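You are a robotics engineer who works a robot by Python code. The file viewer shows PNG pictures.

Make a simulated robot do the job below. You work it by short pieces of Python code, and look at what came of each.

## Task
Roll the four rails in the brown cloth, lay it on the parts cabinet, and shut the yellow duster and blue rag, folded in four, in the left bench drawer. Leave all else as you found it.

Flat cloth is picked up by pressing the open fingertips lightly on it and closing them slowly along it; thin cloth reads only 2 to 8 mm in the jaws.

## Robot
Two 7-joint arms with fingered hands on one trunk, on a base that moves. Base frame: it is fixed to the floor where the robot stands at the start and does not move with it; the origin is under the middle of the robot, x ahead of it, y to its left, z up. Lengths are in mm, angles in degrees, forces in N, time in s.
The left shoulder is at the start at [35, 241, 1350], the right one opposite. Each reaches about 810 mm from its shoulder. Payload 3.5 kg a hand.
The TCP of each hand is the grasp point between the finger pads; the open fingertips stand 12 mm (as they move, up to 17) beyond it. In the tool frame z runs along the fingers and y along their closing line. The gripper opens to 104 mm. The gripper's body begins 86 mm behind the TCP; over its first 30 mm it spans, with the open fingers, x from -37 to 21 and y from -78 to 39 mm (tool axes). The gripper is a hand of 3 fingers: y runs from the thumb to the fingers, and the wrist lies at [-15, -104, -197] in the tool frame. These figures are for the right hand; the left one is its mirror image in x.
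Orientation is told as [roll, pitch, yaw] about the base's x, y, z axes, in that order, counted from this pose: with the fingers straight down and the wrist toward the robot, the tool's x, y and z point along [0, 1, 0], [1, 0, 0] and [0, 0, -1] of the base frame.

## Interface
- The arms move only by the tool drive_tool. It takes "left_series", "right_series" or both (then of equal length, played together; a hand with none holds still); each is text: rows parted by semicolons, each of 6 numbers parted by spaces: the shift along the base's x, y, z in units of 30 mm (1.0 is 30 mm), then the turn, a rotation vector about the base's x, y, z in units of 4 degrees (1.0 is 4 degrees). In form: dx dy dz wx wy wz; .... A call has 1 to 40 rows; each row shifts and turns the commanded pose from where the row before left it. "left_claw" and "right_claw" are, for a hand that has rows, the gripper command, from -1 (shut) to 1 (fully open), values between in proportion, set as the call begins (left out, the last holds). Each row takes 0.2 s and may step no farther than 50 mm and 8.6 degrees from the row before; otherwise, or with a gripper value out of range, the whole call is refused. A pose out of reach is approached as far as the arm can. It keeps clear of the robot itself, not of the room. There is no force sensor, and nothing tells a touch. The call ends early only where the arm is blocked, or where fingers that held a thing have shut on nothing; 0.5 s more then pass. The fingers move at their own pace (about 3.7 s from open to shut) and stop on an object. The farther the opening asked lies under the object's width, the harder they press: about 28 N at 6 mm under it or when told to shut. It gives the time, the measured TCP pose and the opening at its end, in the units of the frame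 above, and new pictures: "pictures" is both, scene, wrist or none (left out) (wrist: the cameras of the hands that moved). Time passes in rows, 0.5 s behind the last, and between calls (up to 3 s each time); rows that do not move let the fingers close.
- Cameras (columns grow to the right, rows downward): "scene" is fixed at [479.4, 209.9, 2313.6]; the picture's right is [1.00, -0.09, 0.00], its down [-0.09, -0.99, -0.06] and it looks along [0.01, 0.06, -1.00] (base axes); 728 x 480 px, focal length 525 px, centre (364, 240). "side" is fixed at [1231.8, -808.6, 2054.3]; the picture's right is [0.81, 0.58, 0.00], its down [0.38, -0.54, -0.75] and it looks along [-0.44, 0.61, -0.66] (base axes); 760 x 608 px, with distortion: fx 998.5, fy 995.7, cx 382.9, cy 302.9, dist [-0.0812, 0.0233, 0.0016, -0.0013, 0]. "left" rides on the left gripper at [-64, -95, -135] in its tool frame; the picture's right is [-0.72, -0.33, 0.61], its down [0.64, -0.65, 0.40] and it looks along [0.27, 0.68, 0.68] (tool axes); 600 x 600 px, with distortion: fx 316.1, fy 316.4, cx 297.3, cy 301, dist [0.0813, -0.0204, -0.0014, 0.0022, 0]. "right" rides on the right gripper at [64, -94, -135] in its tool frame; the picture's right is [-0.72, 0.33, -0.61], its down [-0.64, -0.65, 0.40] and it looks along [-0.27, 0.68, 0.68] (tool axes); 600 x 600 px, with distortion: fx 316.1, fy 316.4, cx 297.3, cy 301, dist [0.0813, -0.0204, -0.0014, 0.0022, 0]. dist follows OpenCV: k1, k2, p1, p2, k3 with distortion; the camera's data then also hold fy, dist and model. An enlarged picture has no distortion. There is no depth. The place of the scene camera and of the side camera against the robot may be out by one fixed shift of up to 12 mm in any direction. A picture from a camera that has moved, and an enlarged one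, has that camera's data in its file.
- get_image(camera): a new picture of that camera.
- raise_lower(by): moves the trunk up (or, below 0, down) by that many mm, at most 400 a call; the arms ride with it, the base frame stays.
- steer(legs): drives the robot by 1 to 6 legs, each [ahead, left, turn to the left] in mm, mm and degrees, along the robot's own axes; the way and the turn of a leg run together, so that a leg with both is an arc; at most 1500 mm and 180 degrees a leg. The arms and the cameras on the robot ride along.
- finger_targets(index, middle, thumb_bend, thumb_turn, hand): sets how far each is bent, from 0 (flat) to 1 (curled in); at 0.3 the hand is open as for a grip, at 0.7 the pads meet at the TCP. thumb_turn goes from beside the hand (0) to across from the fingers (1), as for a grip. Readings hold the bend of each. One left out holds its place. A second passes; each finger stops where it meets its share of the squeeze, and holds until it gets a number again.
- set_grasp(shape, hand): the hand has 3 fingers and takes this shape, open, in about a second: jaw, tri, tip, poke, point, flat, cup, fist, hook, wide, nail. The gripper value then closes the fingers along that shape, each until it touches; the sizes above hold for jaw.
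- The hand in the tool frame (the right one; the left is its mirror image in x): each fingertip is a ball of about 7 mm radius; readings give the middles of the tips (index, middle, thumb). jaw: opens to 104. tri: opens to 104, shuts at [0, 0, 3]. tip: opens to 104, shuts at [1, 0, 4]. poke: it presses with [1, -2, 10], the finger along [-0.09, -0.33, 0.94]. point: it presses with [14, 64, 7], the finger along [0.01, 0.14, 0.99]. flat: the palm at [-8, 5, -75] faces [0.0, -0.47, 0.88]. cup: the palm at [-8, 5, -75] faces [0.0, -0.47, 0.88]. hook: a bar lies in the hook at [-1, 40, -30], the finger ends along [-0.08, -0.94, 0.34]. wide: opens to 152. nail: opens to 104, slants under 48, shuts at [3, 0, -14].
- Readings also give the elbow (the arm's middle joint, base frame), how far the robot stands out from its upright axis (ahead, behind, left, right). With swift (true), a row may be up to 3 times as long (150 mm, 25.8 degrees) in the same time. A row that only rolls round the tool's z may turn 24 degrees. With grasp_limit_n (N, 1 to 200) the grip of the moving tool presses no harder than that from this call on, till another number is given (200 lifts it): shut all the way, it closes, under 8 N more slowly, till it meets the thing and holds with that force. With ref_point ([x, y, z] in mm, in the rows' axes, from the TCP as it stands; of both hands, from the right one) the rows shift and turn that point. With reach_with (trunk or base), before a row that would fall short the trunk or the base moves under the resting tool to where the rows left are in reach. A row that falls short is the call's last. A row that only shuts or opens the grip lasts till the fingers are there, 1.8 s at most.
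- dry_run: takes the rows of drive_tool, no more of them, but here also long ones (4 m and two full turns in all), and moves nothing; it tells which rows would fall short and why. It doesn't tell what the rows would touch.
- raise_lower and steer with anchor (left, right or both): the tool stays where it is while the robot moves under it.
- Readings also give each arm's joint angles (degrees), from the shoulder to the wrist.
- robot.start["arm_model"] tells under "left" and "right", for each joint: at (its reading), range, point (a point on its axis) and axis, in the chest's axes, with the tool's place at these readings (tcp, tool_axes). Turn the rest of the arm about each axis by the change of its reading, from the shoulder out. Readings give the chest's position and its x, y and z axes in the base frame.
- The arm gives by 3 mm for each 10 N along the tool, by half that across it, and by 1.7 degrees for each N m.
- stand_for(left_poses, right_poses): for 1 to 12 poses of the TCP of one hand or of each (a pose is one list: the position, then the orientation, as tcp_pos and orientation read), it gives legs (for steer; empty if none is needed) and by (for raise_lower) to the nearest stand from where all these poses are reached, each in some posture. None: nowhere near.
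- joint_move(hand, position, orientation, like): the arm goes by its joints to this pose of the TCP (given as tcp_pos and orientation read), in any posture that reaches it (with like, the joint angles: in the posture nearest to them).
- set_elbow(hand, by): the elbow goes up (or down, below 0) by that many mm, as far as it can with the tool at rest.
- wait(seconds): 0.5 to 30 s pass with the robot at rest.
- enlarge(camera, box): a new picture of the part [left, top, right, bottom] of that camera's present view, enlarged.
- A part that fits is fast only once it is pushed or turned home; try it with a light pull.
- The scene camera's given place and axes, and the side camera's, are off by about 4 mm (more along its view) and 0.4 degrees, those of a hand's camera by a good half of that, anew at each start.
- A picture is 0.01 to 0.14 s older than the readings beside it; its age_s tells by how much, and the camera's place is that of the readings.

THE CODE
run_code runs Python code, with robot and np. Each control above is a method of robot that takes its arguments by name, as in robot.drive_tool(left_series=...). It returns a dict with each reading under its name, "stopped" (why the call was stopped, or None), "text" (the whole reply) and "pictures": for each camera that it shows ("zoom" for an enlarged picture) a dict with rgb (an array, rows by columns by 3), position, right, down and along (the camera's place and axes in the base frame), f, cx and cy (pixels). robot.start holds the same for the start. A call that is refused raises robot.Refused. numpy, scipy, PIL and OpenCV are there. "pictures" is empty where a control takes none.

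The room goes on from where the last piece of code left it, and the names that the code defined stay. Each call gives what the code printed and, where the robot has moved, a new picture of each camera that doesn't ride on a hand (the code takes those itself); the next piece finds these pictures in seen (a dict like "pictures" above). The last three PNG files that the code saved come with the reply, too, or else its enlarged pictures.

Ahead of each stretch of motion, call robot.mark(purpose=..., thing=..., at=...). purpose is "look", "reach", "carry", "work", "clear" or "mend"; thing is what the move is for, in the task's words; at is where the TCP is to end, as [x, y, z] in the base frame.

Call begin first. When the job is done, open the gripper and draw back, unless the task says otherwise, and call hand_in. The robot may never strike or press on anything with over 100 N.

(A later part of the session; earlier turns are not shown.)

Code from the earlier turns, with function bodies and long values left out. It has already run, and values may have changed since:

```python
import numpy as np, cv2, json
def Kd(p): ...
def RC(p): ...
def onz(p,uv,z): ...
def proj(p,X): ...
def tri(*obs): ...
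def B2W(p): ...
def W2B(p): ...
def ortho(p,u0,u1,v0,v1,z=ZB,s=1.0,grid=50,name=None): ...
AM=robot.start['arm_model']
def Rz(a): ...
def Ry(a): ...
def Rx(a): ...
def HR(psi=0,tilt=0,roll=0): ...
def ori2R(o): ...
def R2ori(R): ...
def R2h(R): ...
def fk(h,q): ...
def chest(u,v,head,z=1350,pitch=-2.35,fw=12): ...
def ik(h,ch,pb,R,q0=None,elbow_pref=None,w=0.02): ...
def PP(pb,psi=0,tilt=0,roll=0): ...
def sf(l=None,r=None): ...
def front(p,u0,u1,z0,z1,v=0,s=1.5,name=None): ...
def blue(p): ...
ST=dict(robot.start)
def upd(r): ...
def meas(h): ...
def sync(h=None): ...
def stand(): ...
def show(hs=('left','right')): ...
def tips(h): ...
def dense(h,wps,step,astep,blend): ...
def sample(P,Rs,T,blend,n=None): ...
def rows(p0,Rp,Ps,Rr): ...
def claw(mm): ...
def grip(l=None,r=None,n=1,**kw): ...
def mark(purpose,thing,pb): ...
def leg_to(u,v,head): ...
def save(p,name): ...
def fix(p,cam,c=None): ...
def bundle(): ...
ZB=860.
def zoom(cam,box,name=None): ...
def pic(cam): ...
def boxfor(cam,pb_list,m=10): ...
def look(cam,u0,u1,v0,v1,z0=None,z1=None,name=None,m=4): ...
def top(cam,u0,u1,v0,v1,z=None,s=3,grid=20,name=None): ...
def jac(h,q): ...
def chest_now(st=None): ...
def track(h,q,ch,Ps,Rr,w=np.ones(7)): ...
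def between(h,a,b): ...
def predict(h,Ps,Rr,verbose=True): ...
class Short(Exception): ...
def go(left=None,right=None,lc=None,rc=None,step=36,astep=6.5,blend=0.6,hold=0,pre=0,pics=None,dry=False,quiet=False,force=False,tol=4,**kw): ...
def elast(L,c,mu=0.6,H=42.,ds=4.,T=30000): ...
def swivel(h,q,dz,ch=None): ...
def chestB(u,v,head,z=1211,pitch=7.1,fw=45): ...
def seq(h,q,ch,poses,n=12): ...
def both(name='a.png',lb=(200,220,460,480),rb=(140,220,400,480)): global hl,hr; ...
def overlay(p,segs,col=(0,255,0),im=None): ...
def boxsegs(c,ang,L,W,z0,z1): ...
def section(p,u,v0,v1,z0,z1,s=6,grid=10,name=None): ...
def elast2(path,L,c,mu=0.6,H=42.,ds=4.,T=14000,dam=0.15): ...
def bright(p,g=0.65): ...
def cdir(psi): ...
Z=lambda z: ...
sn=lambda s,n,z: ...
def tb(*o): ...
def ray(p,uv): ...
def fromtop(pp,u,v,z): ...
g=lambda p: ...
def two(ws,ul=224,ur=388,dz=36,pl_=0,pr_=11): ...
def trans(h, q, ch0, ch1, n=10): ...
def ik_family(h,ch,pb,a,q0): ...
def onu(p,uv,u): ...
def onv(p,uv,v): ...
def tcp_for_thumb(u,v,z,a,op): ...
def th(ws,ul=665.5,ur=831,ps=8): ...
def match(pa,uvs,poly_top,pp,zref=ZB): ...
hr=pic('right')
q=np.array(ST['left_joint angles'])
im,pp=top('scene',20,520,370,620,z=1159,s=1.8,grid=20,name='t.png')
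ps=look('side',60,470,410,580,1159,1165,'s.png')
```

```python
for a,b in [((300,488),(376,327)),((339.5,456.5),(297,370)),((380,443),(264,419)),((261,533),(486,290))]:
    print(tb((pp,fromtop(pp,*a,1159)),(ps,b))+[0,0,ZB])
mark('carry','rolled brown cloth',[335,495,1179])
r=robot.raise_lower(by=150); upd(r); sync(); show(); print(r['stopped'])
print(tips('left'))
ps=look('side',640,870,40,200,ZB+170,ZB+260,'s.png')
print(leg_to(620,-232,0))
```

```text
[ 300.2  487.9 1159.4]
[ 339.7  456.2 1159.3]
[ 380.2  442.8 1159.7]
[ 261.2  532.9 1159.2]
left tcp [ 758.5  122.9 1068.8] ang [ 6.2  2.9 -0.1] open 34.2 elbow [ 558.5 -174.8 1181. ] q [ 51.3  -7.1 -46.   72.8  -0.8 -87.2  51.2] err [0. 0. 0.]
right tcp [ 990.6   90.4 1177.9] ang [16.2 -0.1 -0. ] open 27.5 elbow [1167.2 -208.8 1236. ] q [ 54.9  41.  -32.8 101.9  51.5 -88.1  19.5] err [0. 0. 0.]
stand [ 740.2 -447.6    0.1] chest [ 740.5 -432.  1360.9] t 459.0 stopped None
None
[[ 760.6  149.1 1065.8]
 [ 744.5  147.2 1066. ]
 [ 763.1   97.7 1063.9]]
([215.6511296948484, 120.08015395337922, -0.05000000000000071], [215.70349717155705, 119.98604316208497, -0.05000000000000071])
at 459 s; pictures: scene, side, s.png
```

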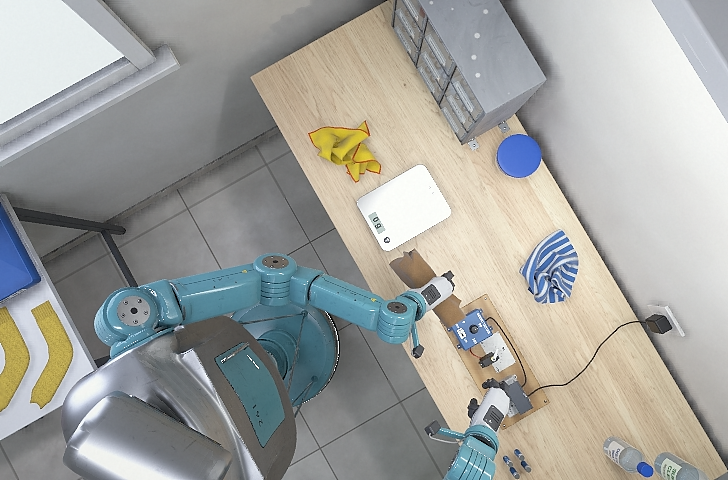

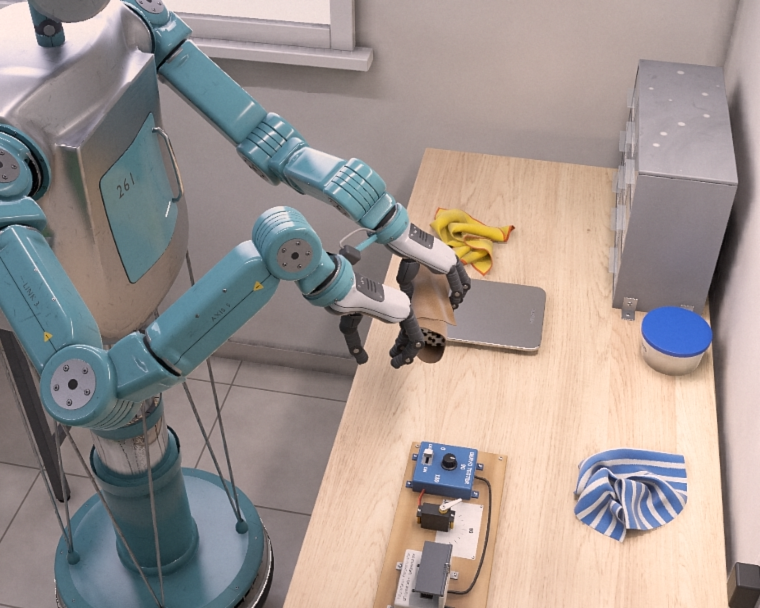

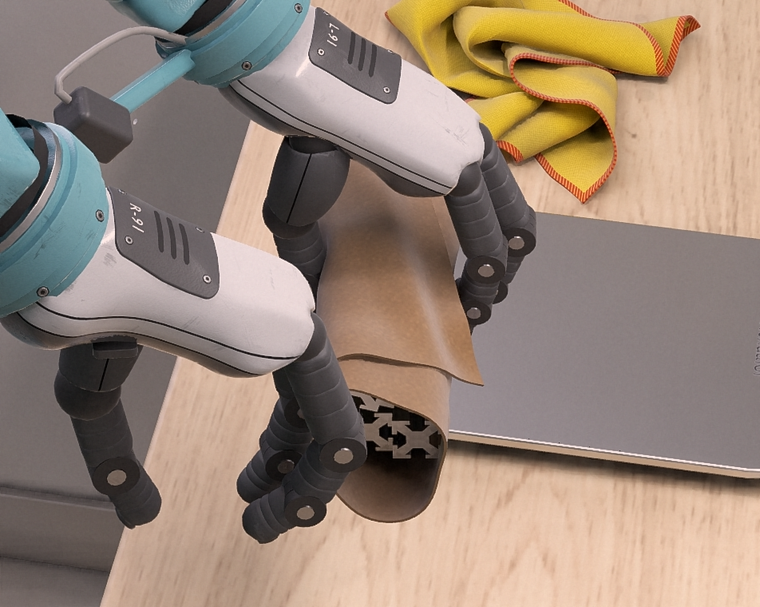

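```python
r=robot.steer(legs=[leg_to(620,-230,0)[0]]); upd(r); sync(); show(); print(r['stopped'])
print(tips('left'))
t=meas('left')[0]
ps=look('side',t[0]-110,t[0]+100,t[1]-70,t[1]+70,t[2]-40,t[2]+50,'s.png')
im,pp=top('scene',t[0]-140,t[0]+130,t[1]-100,t[1]+100,z=t[2]+5,s=3,name='t.png')
hl=zoom('left',(200,200,520,520),'a.png')
```

```text
left tcp [ 640.   337.  1069.4] ang [ 6.2  3.  -0.1] open 34.2 elbow [ 438.8   39.2 1181. ] q [ 51.3  -7.1 -46.1  73.   -0.8 -87.3  51.2] err [0. 0. 0.]
right tcp [ 872.2  304.9 1178.7] ang [16.1 -0.1 -0.1] open 27.5 elbow [1048.9    5.7 1236. ] q [ 55.   41.1 -32.8 102.   51.5 -88.1  19.5] err [0. 0. 0.]
stand [ 623.7 -230.7   -0.1] chest [ 621.8 -217.5 1361. ] t 470.2 stopped None
None
[[ 642.1  363.2 1066.5]
 [ 626.   361.3 1066.6]
 [ 644.6  311.8 1064.5]]
at 472 s; pictures: scene, side, s.png, t.png, a.png
```

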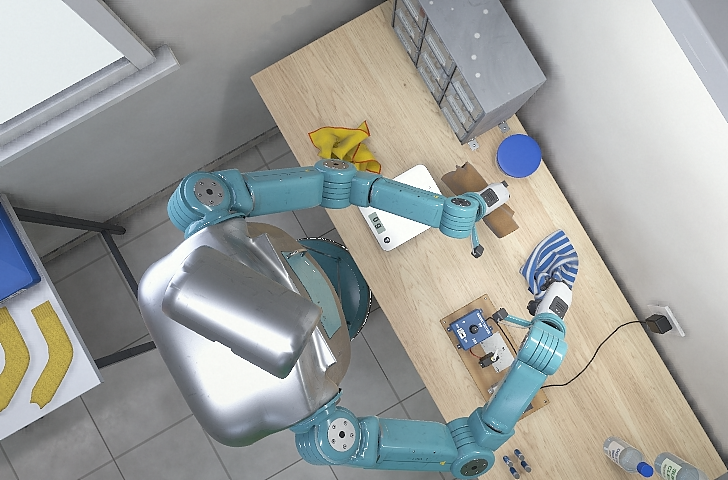

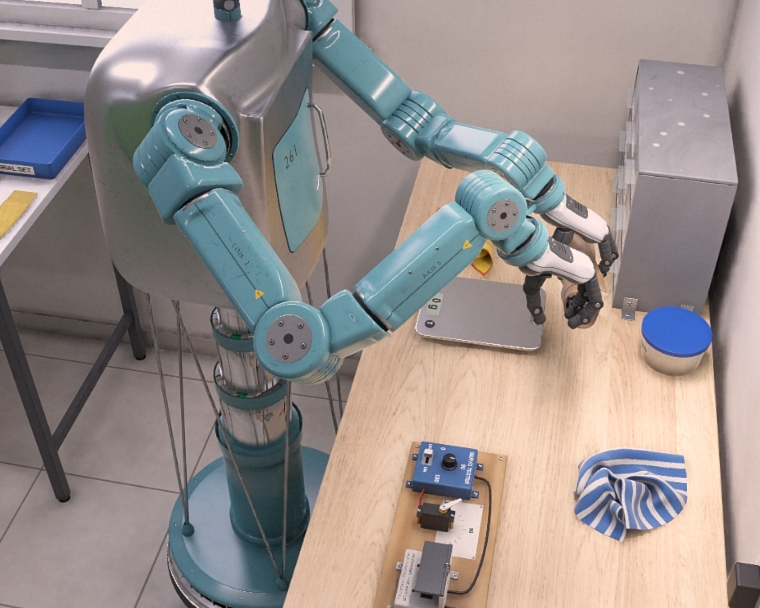

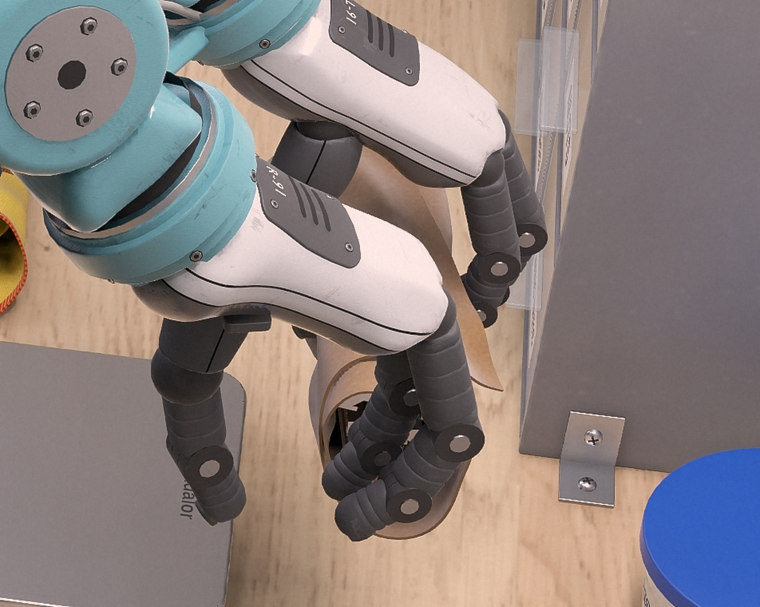

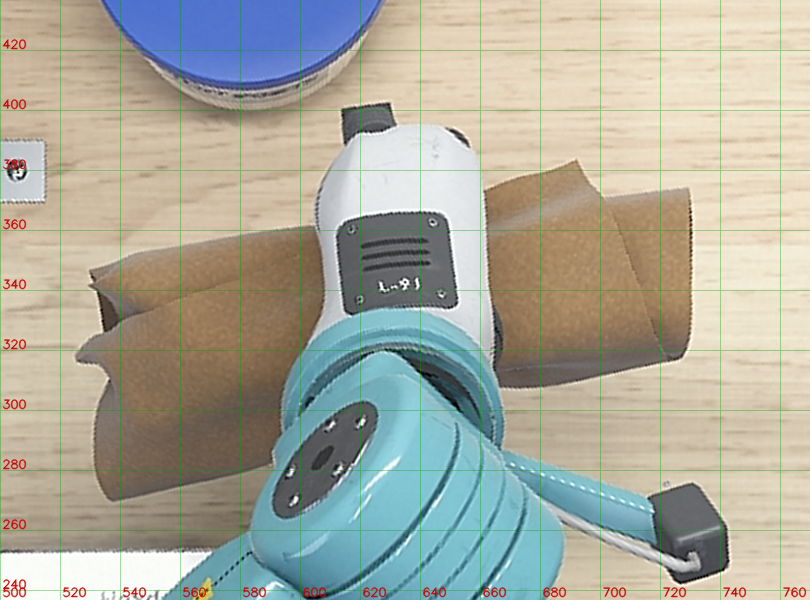

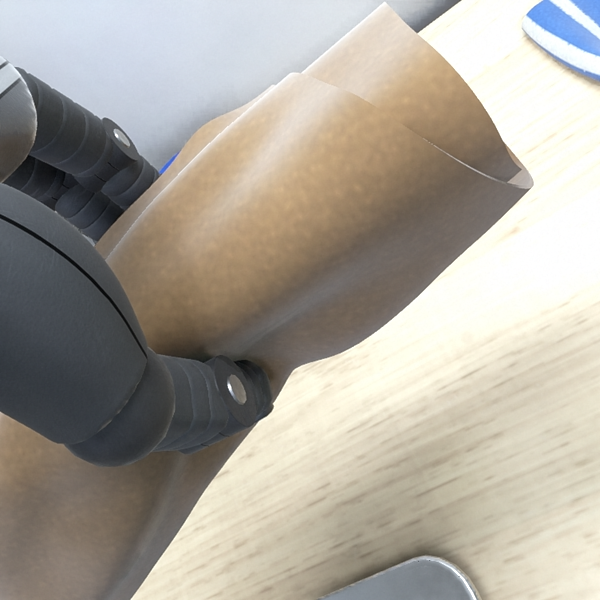

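```python
L=[([625,345,1170],(5,3,0),22),([570,375,1245],(4,3,0),22),([400,485,1252],(-2,3,0),24),([335,503,1222],(-3,3,0),18)]
ok=go(left=L,dry=True)
if ok:
    go(left=L)
    t=meas('left')[0]
    ps=look('side',t[0]-110,t[0]+110,t[1]-85,t[1]+75,1159,t[2]+50,'s.png')
    im,pp=top('scene',t[0]-140,t[0]+150,t[1]-100,t[1]+100,z=t[2]+5,s=3,name='t.png')
    hl=zoom('left',(150,150,570,570),'a.png')
```

```text
24 rows: ['left hand would fall short: row 22, 23 (row 22: the arm is stretched; short by 9.0 mm and 0.0 degrees; no clear posture reaches the last pose from here; it does with the base 100.0 mm ahead and 0.0 to the left; it does with the tool turned by [27.0, -12.0, 1.0] degrees about the base axes; with reach_with the robot looks for a place from which the rows are in reach)']
left pred elbow end [ 344.4  102.5 1380. ] leftmost [ 344.4  102.5 1380. ] lowest z 1183 q end [ 90.8   8.8 -19.9  14.2  25.5 -61.3  -7.6] err 7.2
at 475 s; pictures: scene, side
```

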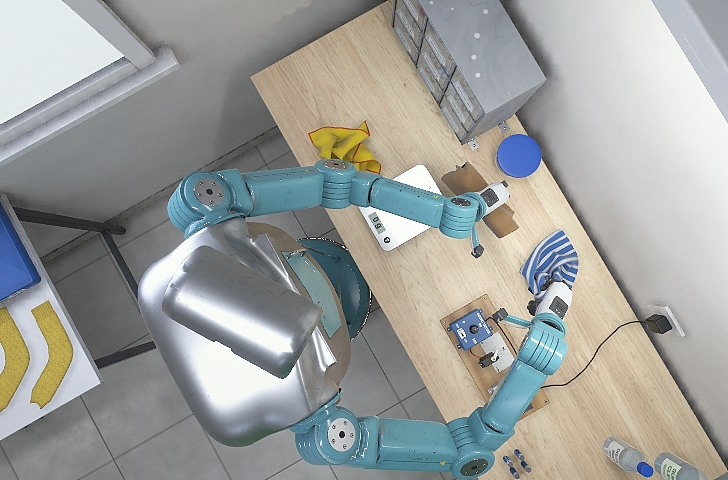

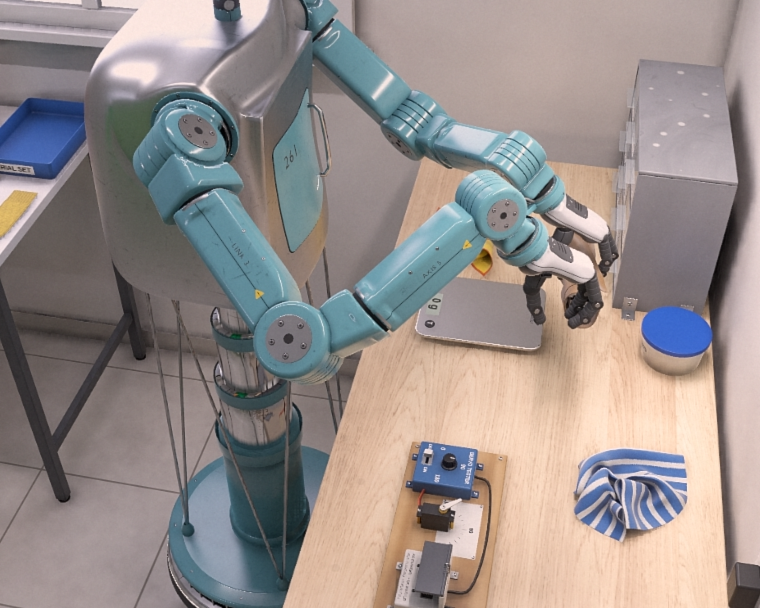

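```python
mark('carry','rolled brown cloth',[338,476,1179])
L=[([625,345,1170],(5,3,0),22),([570,375,1245],(4,3,0),22),([400,468,1250],(-2,3,0),24),([338,484,1220],(-3,3,0),18)]
ok=go(left=L,dry=True)
if ok:
    go(left=L)
    t=meas('left')[0]
    ps=look('side',t[0]-110,t[0]+110,t[1]-85,t[1]+75,1159,t[2]+50,'s.png')
    im,pp=top('scene',t[0]-140,t[0]+150,t[1]-100,t[1]+100,z=t[2]+5,s=3,name='t.png')
    hl=zoom('left',(150,150,570,570),'a.png')
```

```text
23 rows: ['every row is in reach']
left pred elbow end [ 326.4   99.7 1340.4] leftmost [ 326.4   99.7 1340.4] lowest z 1183 q end [ 83.2  12.5 -22.4  31.6  27.4 -70.1  -2.4] err 0.1
left tcp [ 337.9  484.  1220.5] ang [-2.7  3.  -0. ] open 33.9 elbow [ 317.4   98.3 1346. ] q [ 84.9  15.3 -34.9  31.5  38.  -68.2   1. ] err [-0.1  0.   0.5]
stand [ 623.6 -230.7   -0.1] chest [ 621.9 -217.8 1360.8] t 481.2 stopped None
at 481 s; pictures: scene, side, s.png, t.png, a.png
```

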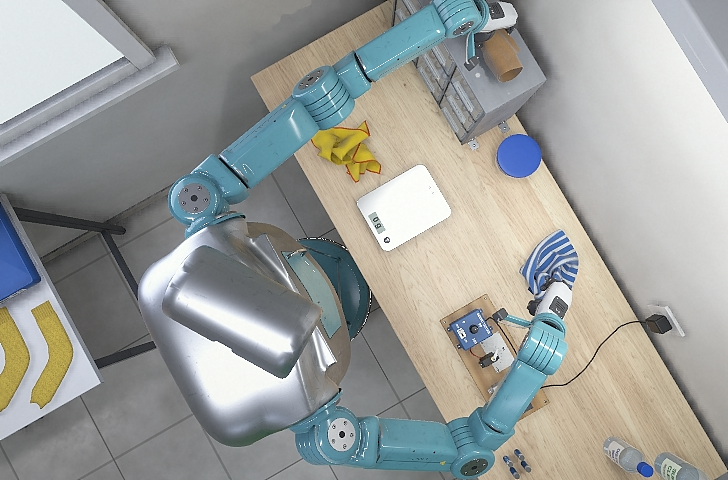

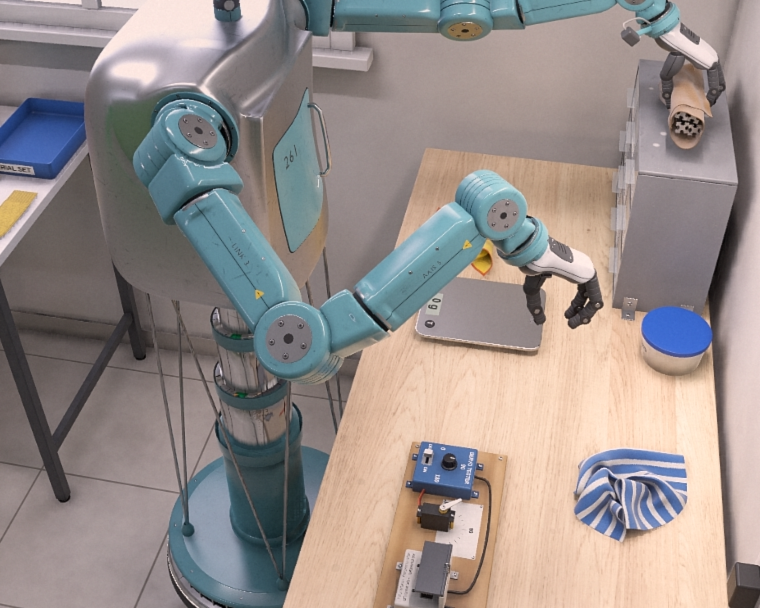

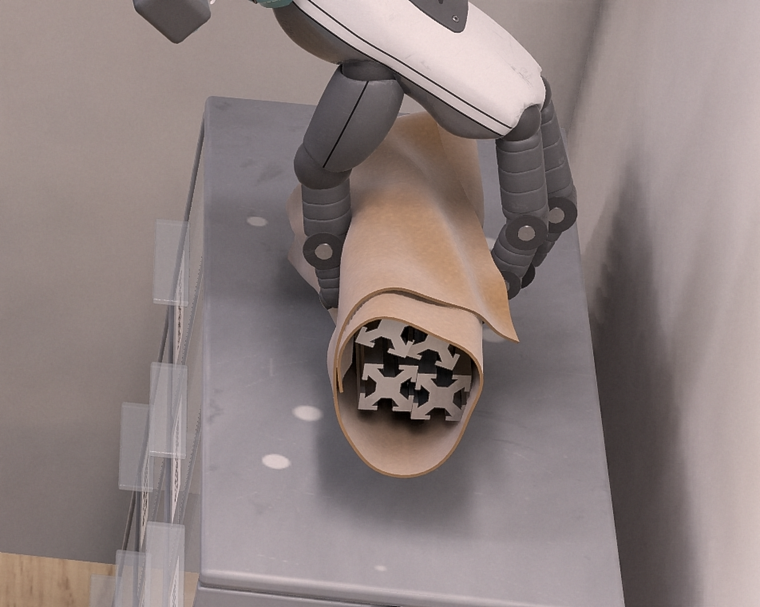

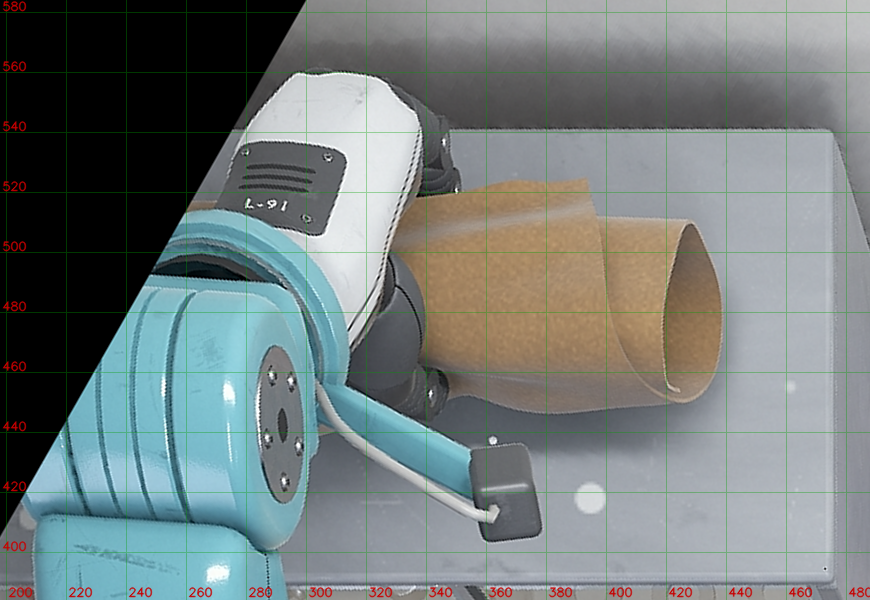

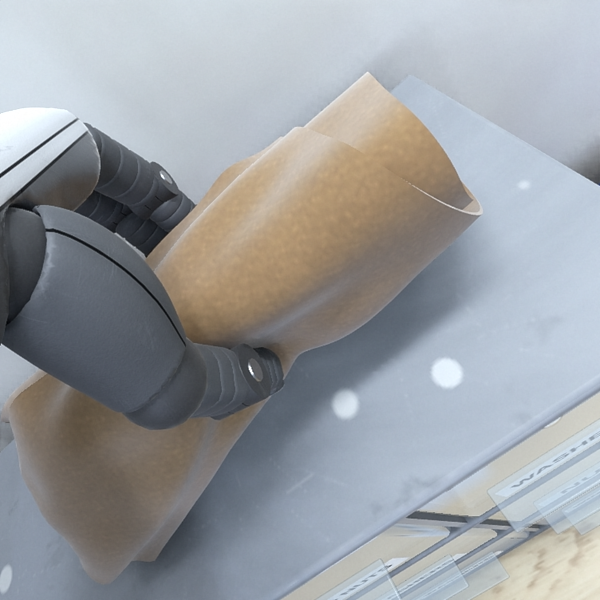

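```python
go(left=[([338,484,1205],(-3,3,0),8),([338,477,1184],(-3,3,0),6)])
t=meas('left')[0]
ps=look('side',395,440,425,535,1159,1215,'s.png')
section(ps,407,420,540,1140,1240,s=6,name='t.png')
hl=zoom('left',(150,150,570,570),'a.png')
```

```text
left tcp [ 337.8  476.6 1184. ] ang [-2.8  3.   0.1] open 33.9 elbow [ 303.8   90.2 1311. ] q [ 77.8  18.  -34.6  40.3  37.2 -68.    4.2] err [-0.2 -0.4  0. ]
stand [ 623.6 -230.7   -0.1] chest [ 621.9 -217.8 1360.8] t 483.2 stopped None
at 484 s; pictures: scene, side, s.png, t.png, a.png
```

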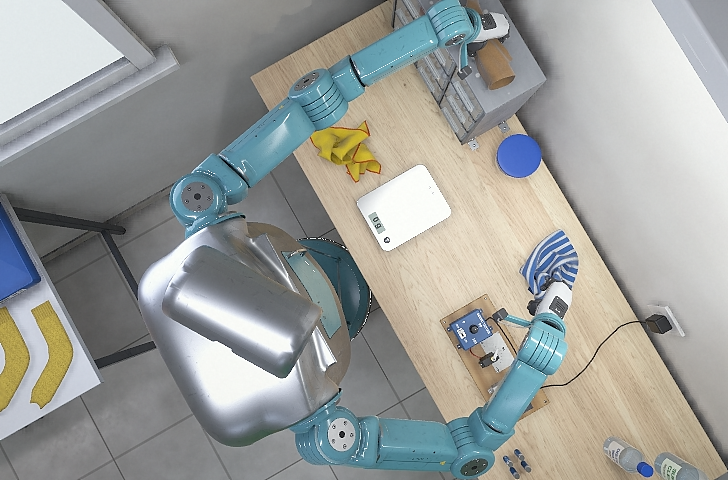

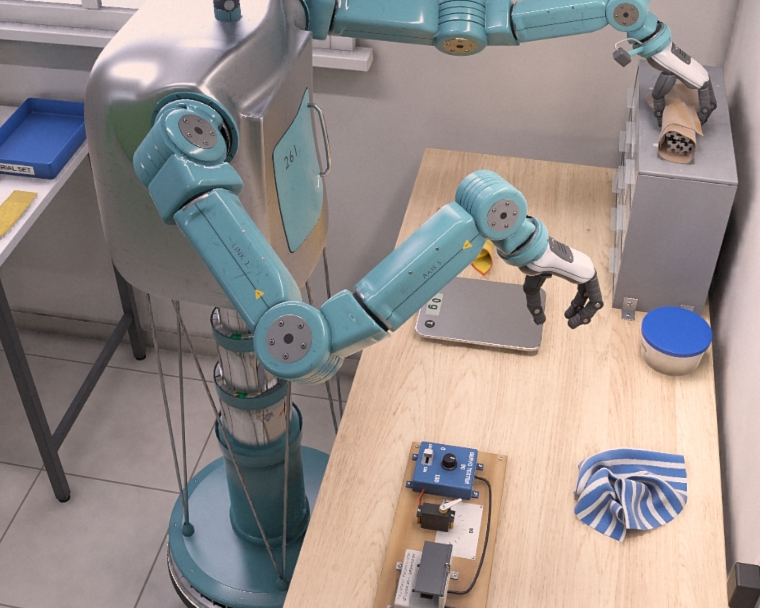

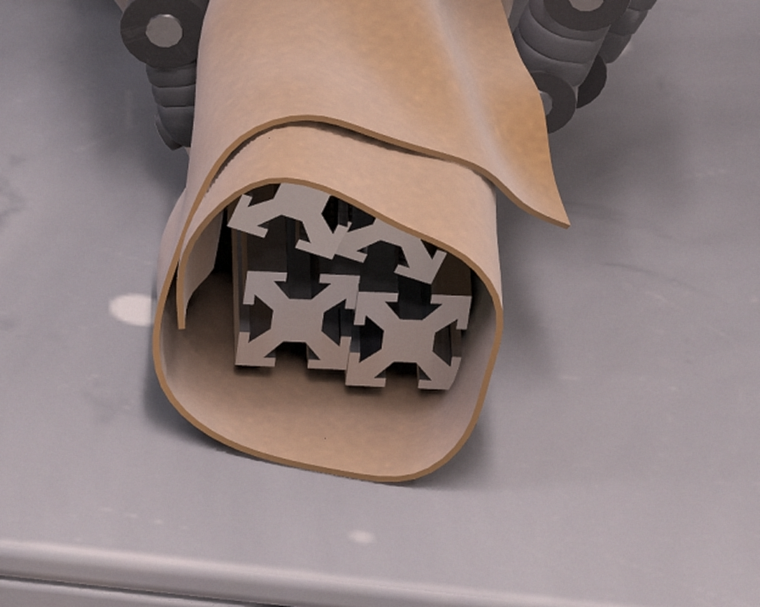

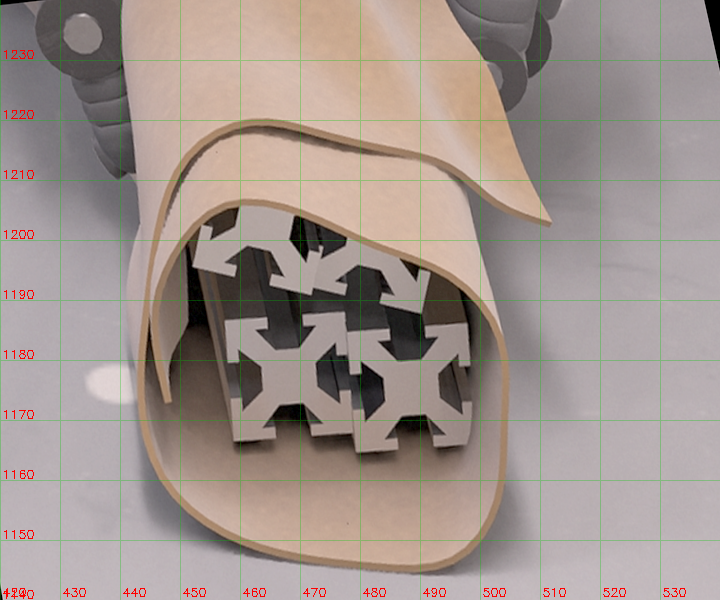

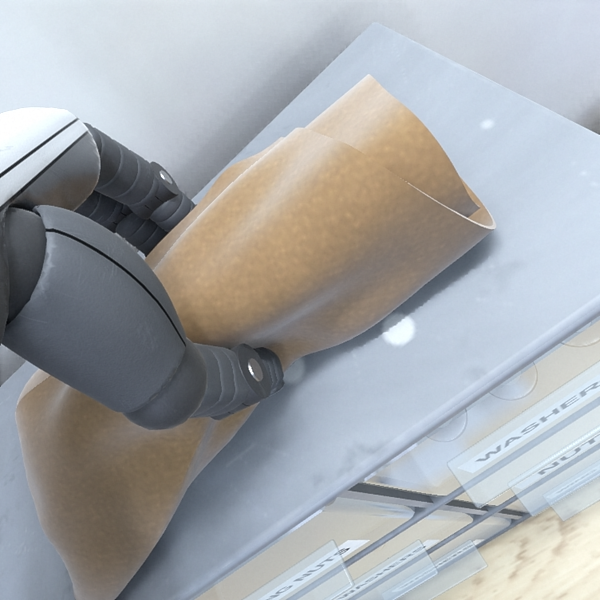

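```python
go(left=[([338,476.5,1179.3],(-3,3,0),2.5)])
ps=look('side',395,440,425,535,1159,1215,'s.png')
print(tips('left'))
```

```text
left tcp [ 338.2  475.8 1181. ] ang [-2.7  3.1  0.1] open 33.9 elbow [ 302.5   89.7 1308. ] q [ 77.3  18.2 -34.6  40.8  37.2 -67.8   4.4] err [ 0.2 -0.7  1.7]
stand [ 623.6 -230.7   -0.1] chest [ 622.  -218.1 1360.8] t 486.0 stopped None
[[ 344.9  500.8 1178.5]
 [ 328.5  502.2 1178.2]
 [ 338.8  450.2 1176. ]]
at 486 s; pictures: scene, side, s.png
```

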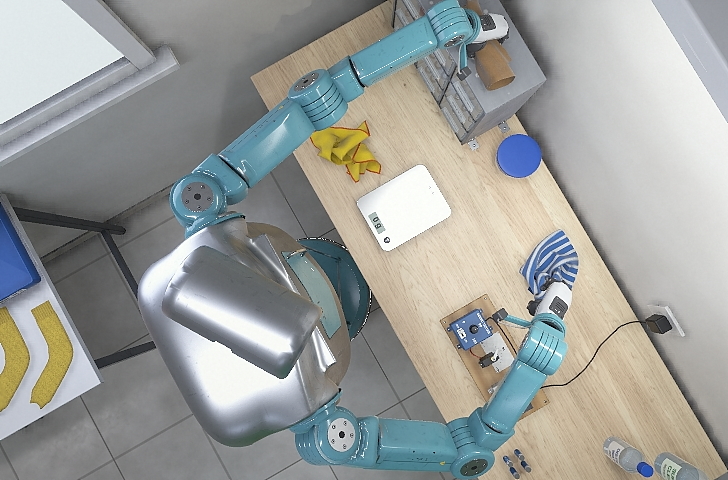

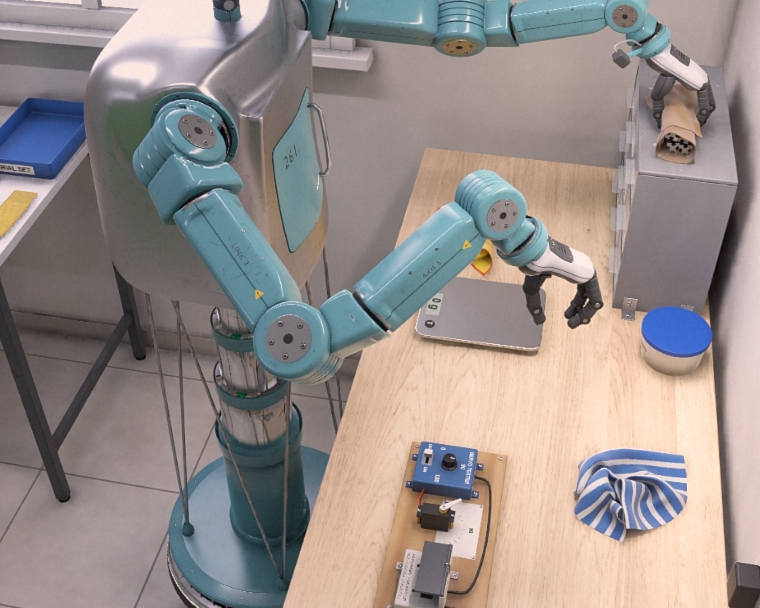

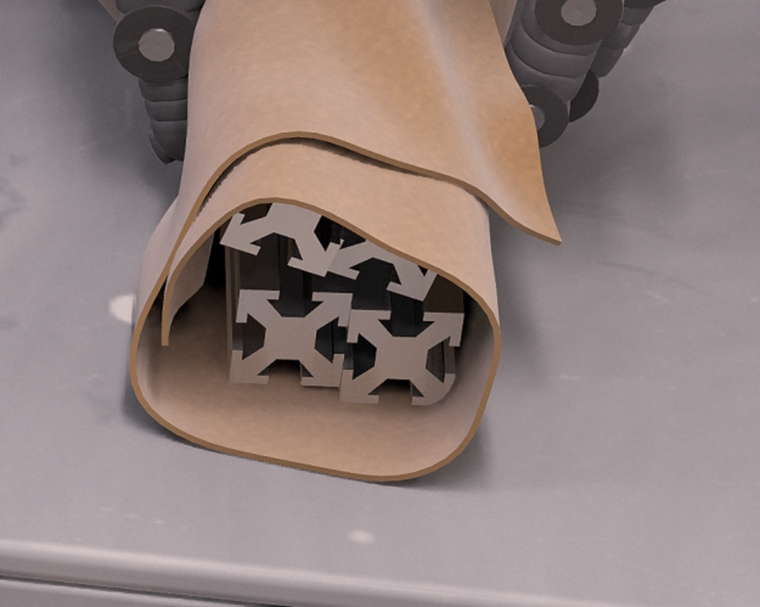

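```python
mark('clear','rolled brown cloth',[338,470,1270])
grip(l=50)
ps=look('side',395,440,425,535,1159,1215,'s.png')
print(tips('left'))
hl=zoom('left',(150,150,570,570),'a.png')
```

```text
left tcp [ 338.   475.5 1179.2] ang [-2.7  2.9  0.1] open 50.9 elbow [ 303.4   89.3 1308. ] q [ 77.2  18.1 -34.6  40.6  37.2 -67.8   4.3] err [ 0.  -1.  -0.1]
stand [ 623.6 -230.7   -0.1] chest [ 622.  -218.  1360.8] t 487.7 stopped None
[[ 345.9  508.3 1177.4]
 [ 328.6  509.4 1176.1]
 [ 335.9  441.9 1174.6]]
at 488 s; pictures: scene, side, s.png, a.png
```

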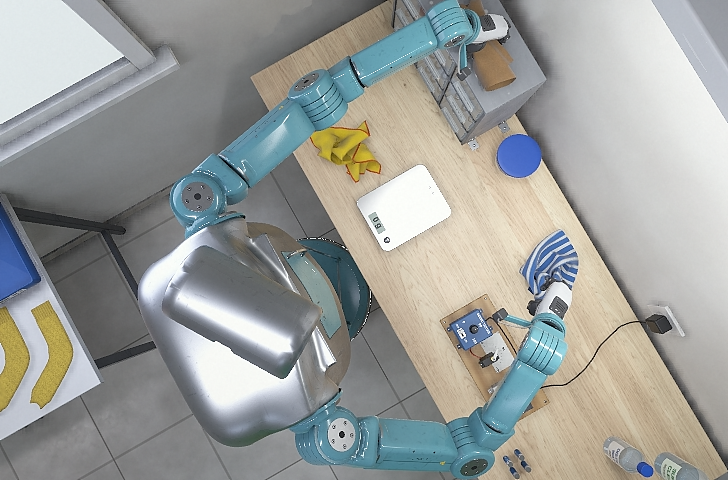

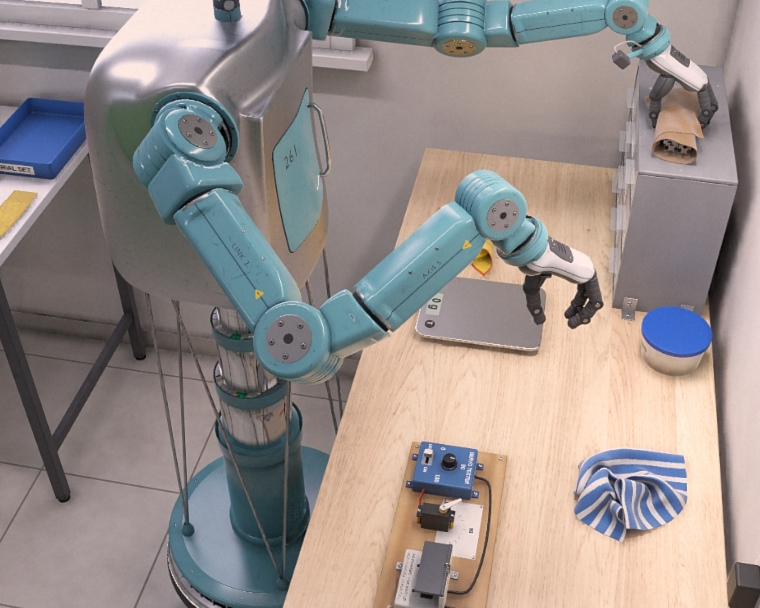

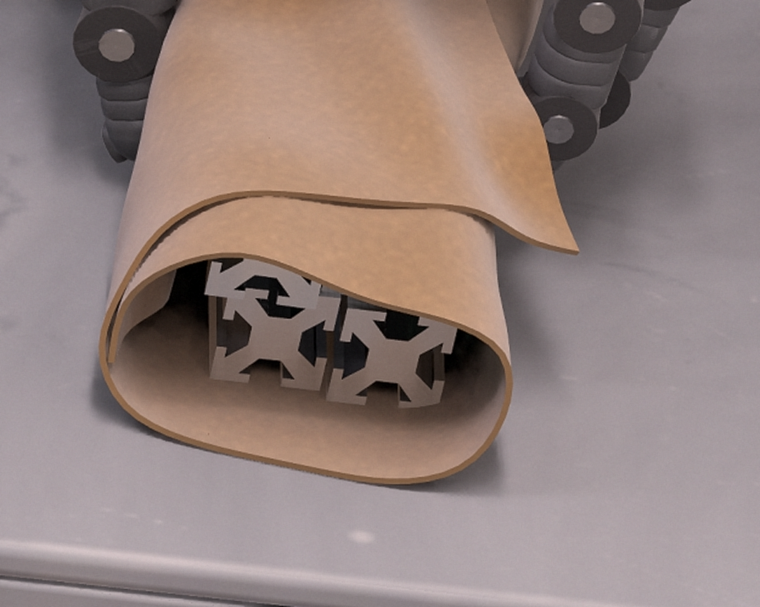

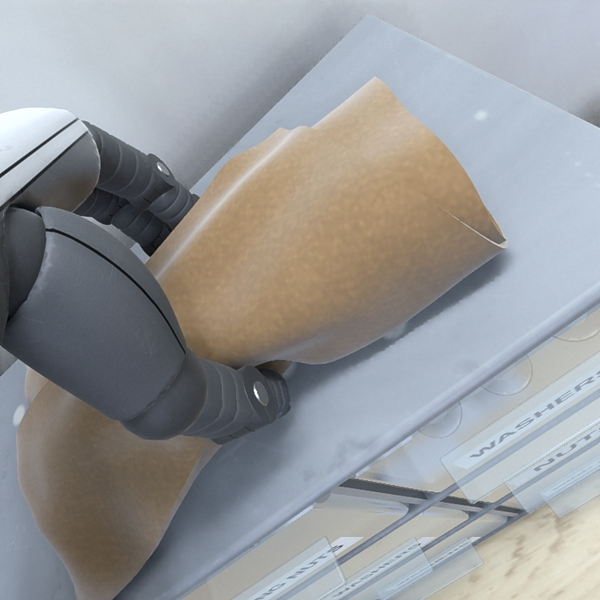

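```python
grip(l=94)
ps=look('side',230,440,405,545,1159,1215,'s.png')
hl=zoom('left',(150,150,600,600),'a.png')
```

```text
left tcp [ 337.9  475.6 1179.4] ang [-2.7  2.9  0.1] open 94.4 elbow [ 303.4   89.3 1308. ] q [ 77.2  18.1 -34.6  40.6  37.2 -67.8   4.3] err [-0.1 -0.9  0.1]
stand [ 623.6 -230.7   -0.1] chest [ 622.  -218.  1360.8] t 488.8 stopped None
at 489 s; pictures: scene, side, s.png, a.png
```

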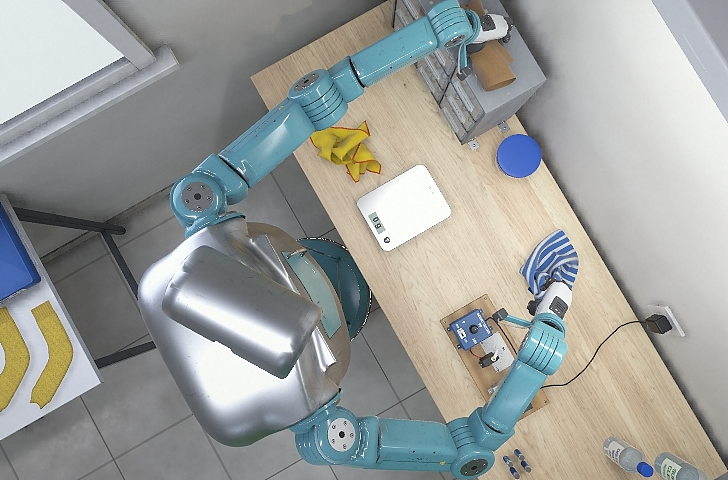

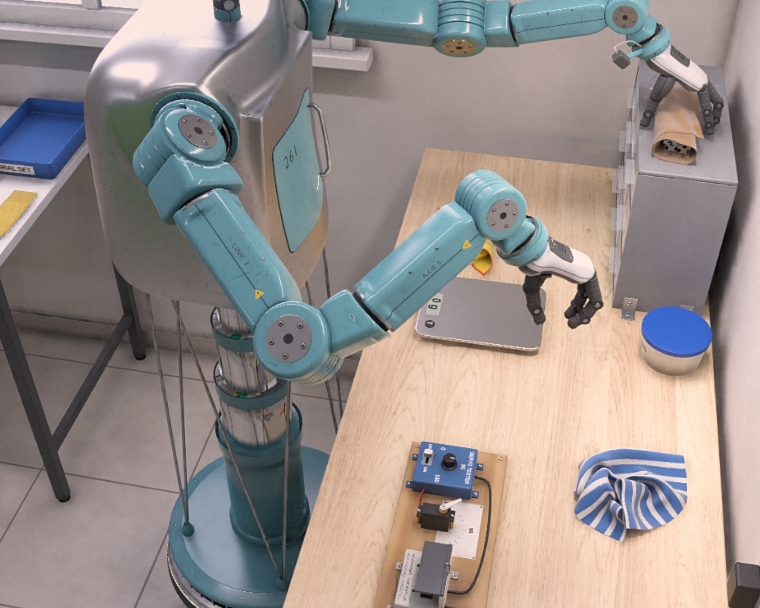

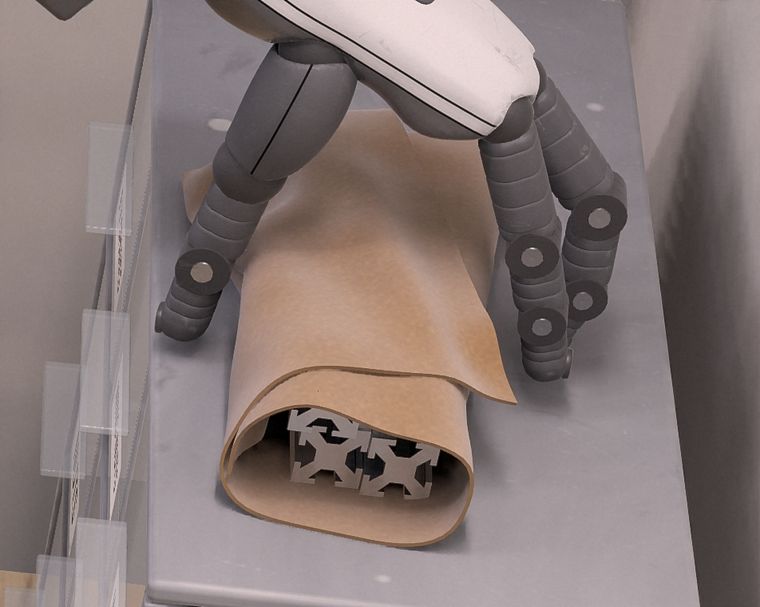

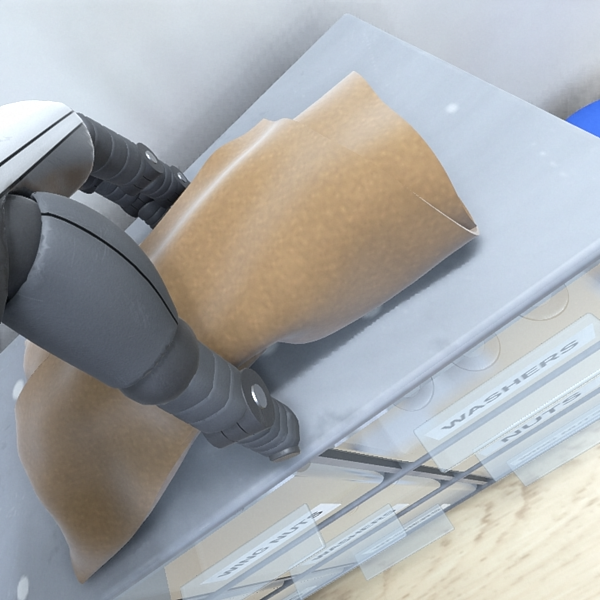

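```python
ps=look('side',790,990,365,550,ZB,ZB+40,'s.png')
hr=look('right',780,1000,355,560,ZB,ZB+40,'a.png')
im,pp=top('scene',770,1010,340,570,z=ZB+10,s=3,name='t.png')
```

```text
at 489 s; pictures: s.png, a.png, t.png
```

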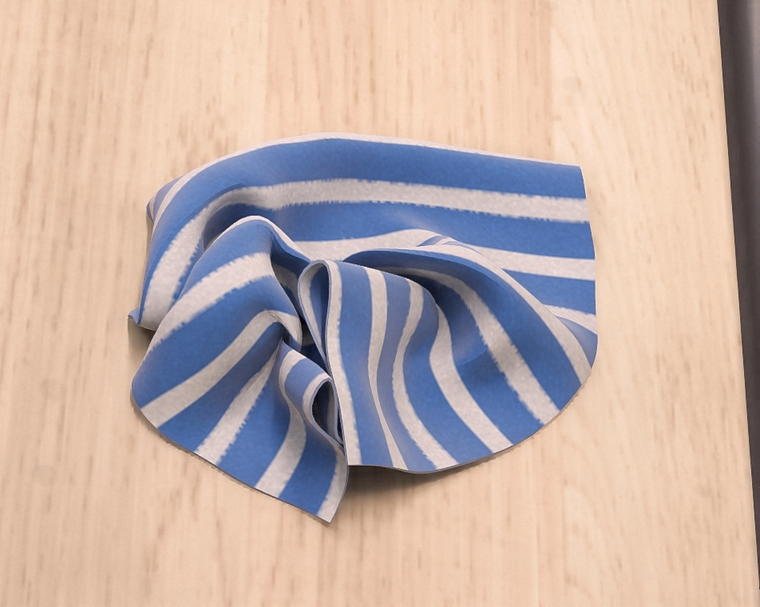

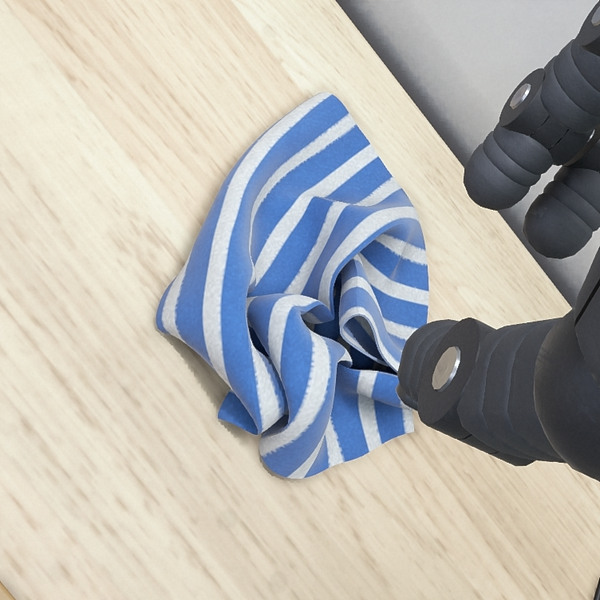

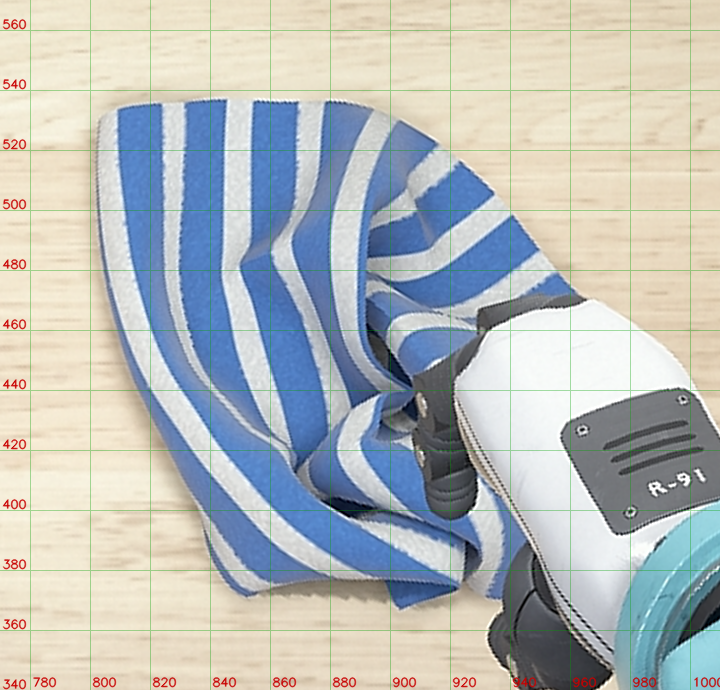

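```python
pA=look('side',915,995,400,480,ZB,ZB+35,'s.png')
pB=look('side',875,945,355,410,ZB,ZB+35)
hB=look('right',880,940,355,400,ZB,ZB+25)
hA=look('right',940,1000,410,470,ZB,ZB+25)
hC=look('right',790,850,490,550,ZB,ZB+15)
save(pB,'t.png')
save(np.hstack([hA['rgb'],hB['rgb'],hC['rgb']]),'a.png')
```

```text
at 489 s; pictures: s.png, t.png, a.png
```

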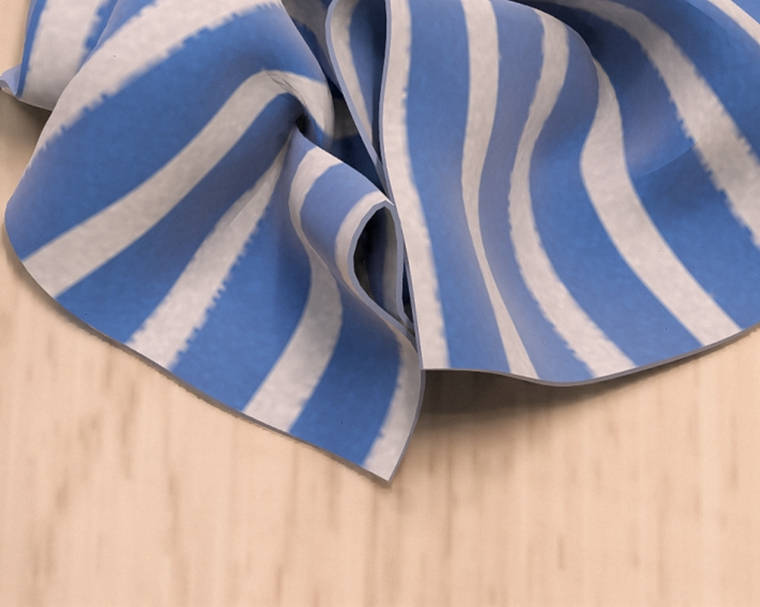

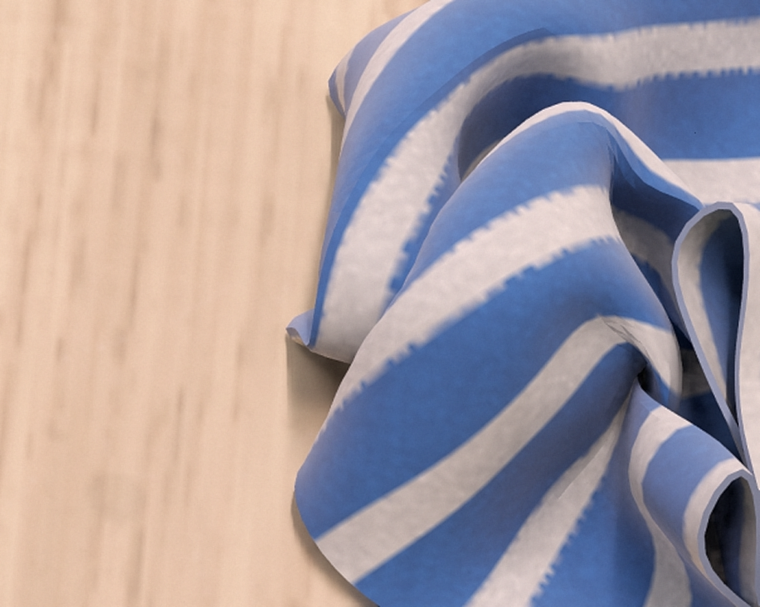

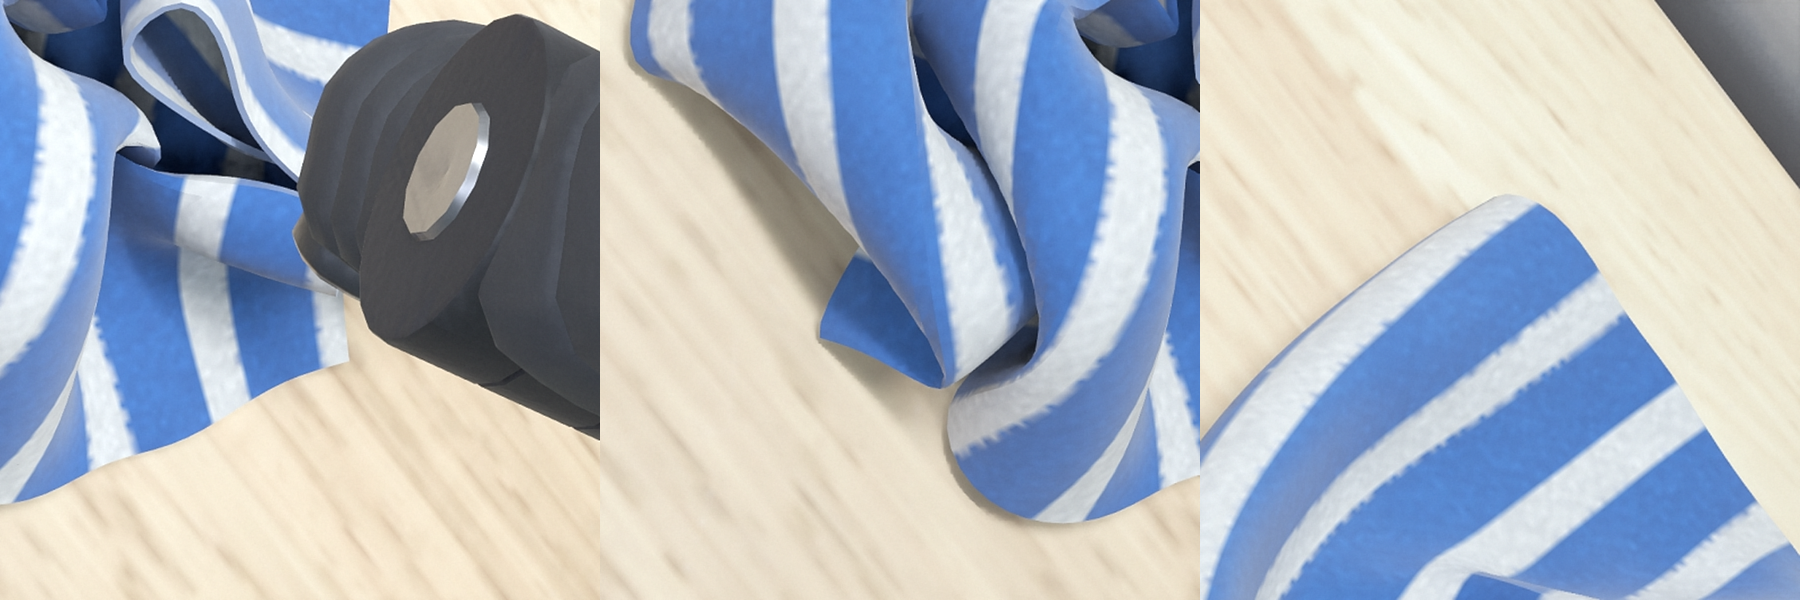

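```python
print('P3',tb((pA,(389,484)),(hA,(348,362))),'P4',tb((pB,(287,330)),(hB,(220,337))))
mark('clear','rolled brown cloth',[420,200,1250])
L=[([338,472,1255],(-3,3,0),20),([420,200,1260],(-3,15,0),36)]
Rr=[([1010,385,1185],(55,0,0),25)]
ok=go(left=L,right=Rr,dry=True)
if ok:
    go(left=L,right=Rr,grasp_limit_n=200,rc=claw(42))
    ps=look('side',225,445,405,545,1159,1215,'s.png')
    im,pp=top('scene',200,480,390,590,z=1180,s=3,name='t.png')
    hl=pic('left'); hr=pic('right'); save(np.hstack([hl['rgb'],hr['rgb']]),'a.png')
```

```text
P3 [985.6 443.1   3.8] P4 [906.  368.1   2.1]
14 rows: ['right hand would fall short: row 14 (row 14: the arm is stretched; short by 4.0 mm and 1.0 degrees; the last pose is in reach with the trunk moved by -50.0 mm; with reach_with the robot looks for a place from which the rows are in reach)']
left pred elbow end [ 206.2    7.3 1222.8] leftmost [ 205.8    7.8 1223.9] lowest z 1223 q end [  52.4   37.9  -26.7  139.5   37.4 -111.9   48.5] err 0.2
right pred elbow end [ 991.6   76.1 1364.9] leftmost [ 990.8   76.5 1365. ] lowest z 1237 q end [ 88.2  28.4 -34.5  14.6  72.3 -87.1 -72.9] err 3.5
at 489 s; pictures: scene, side
```

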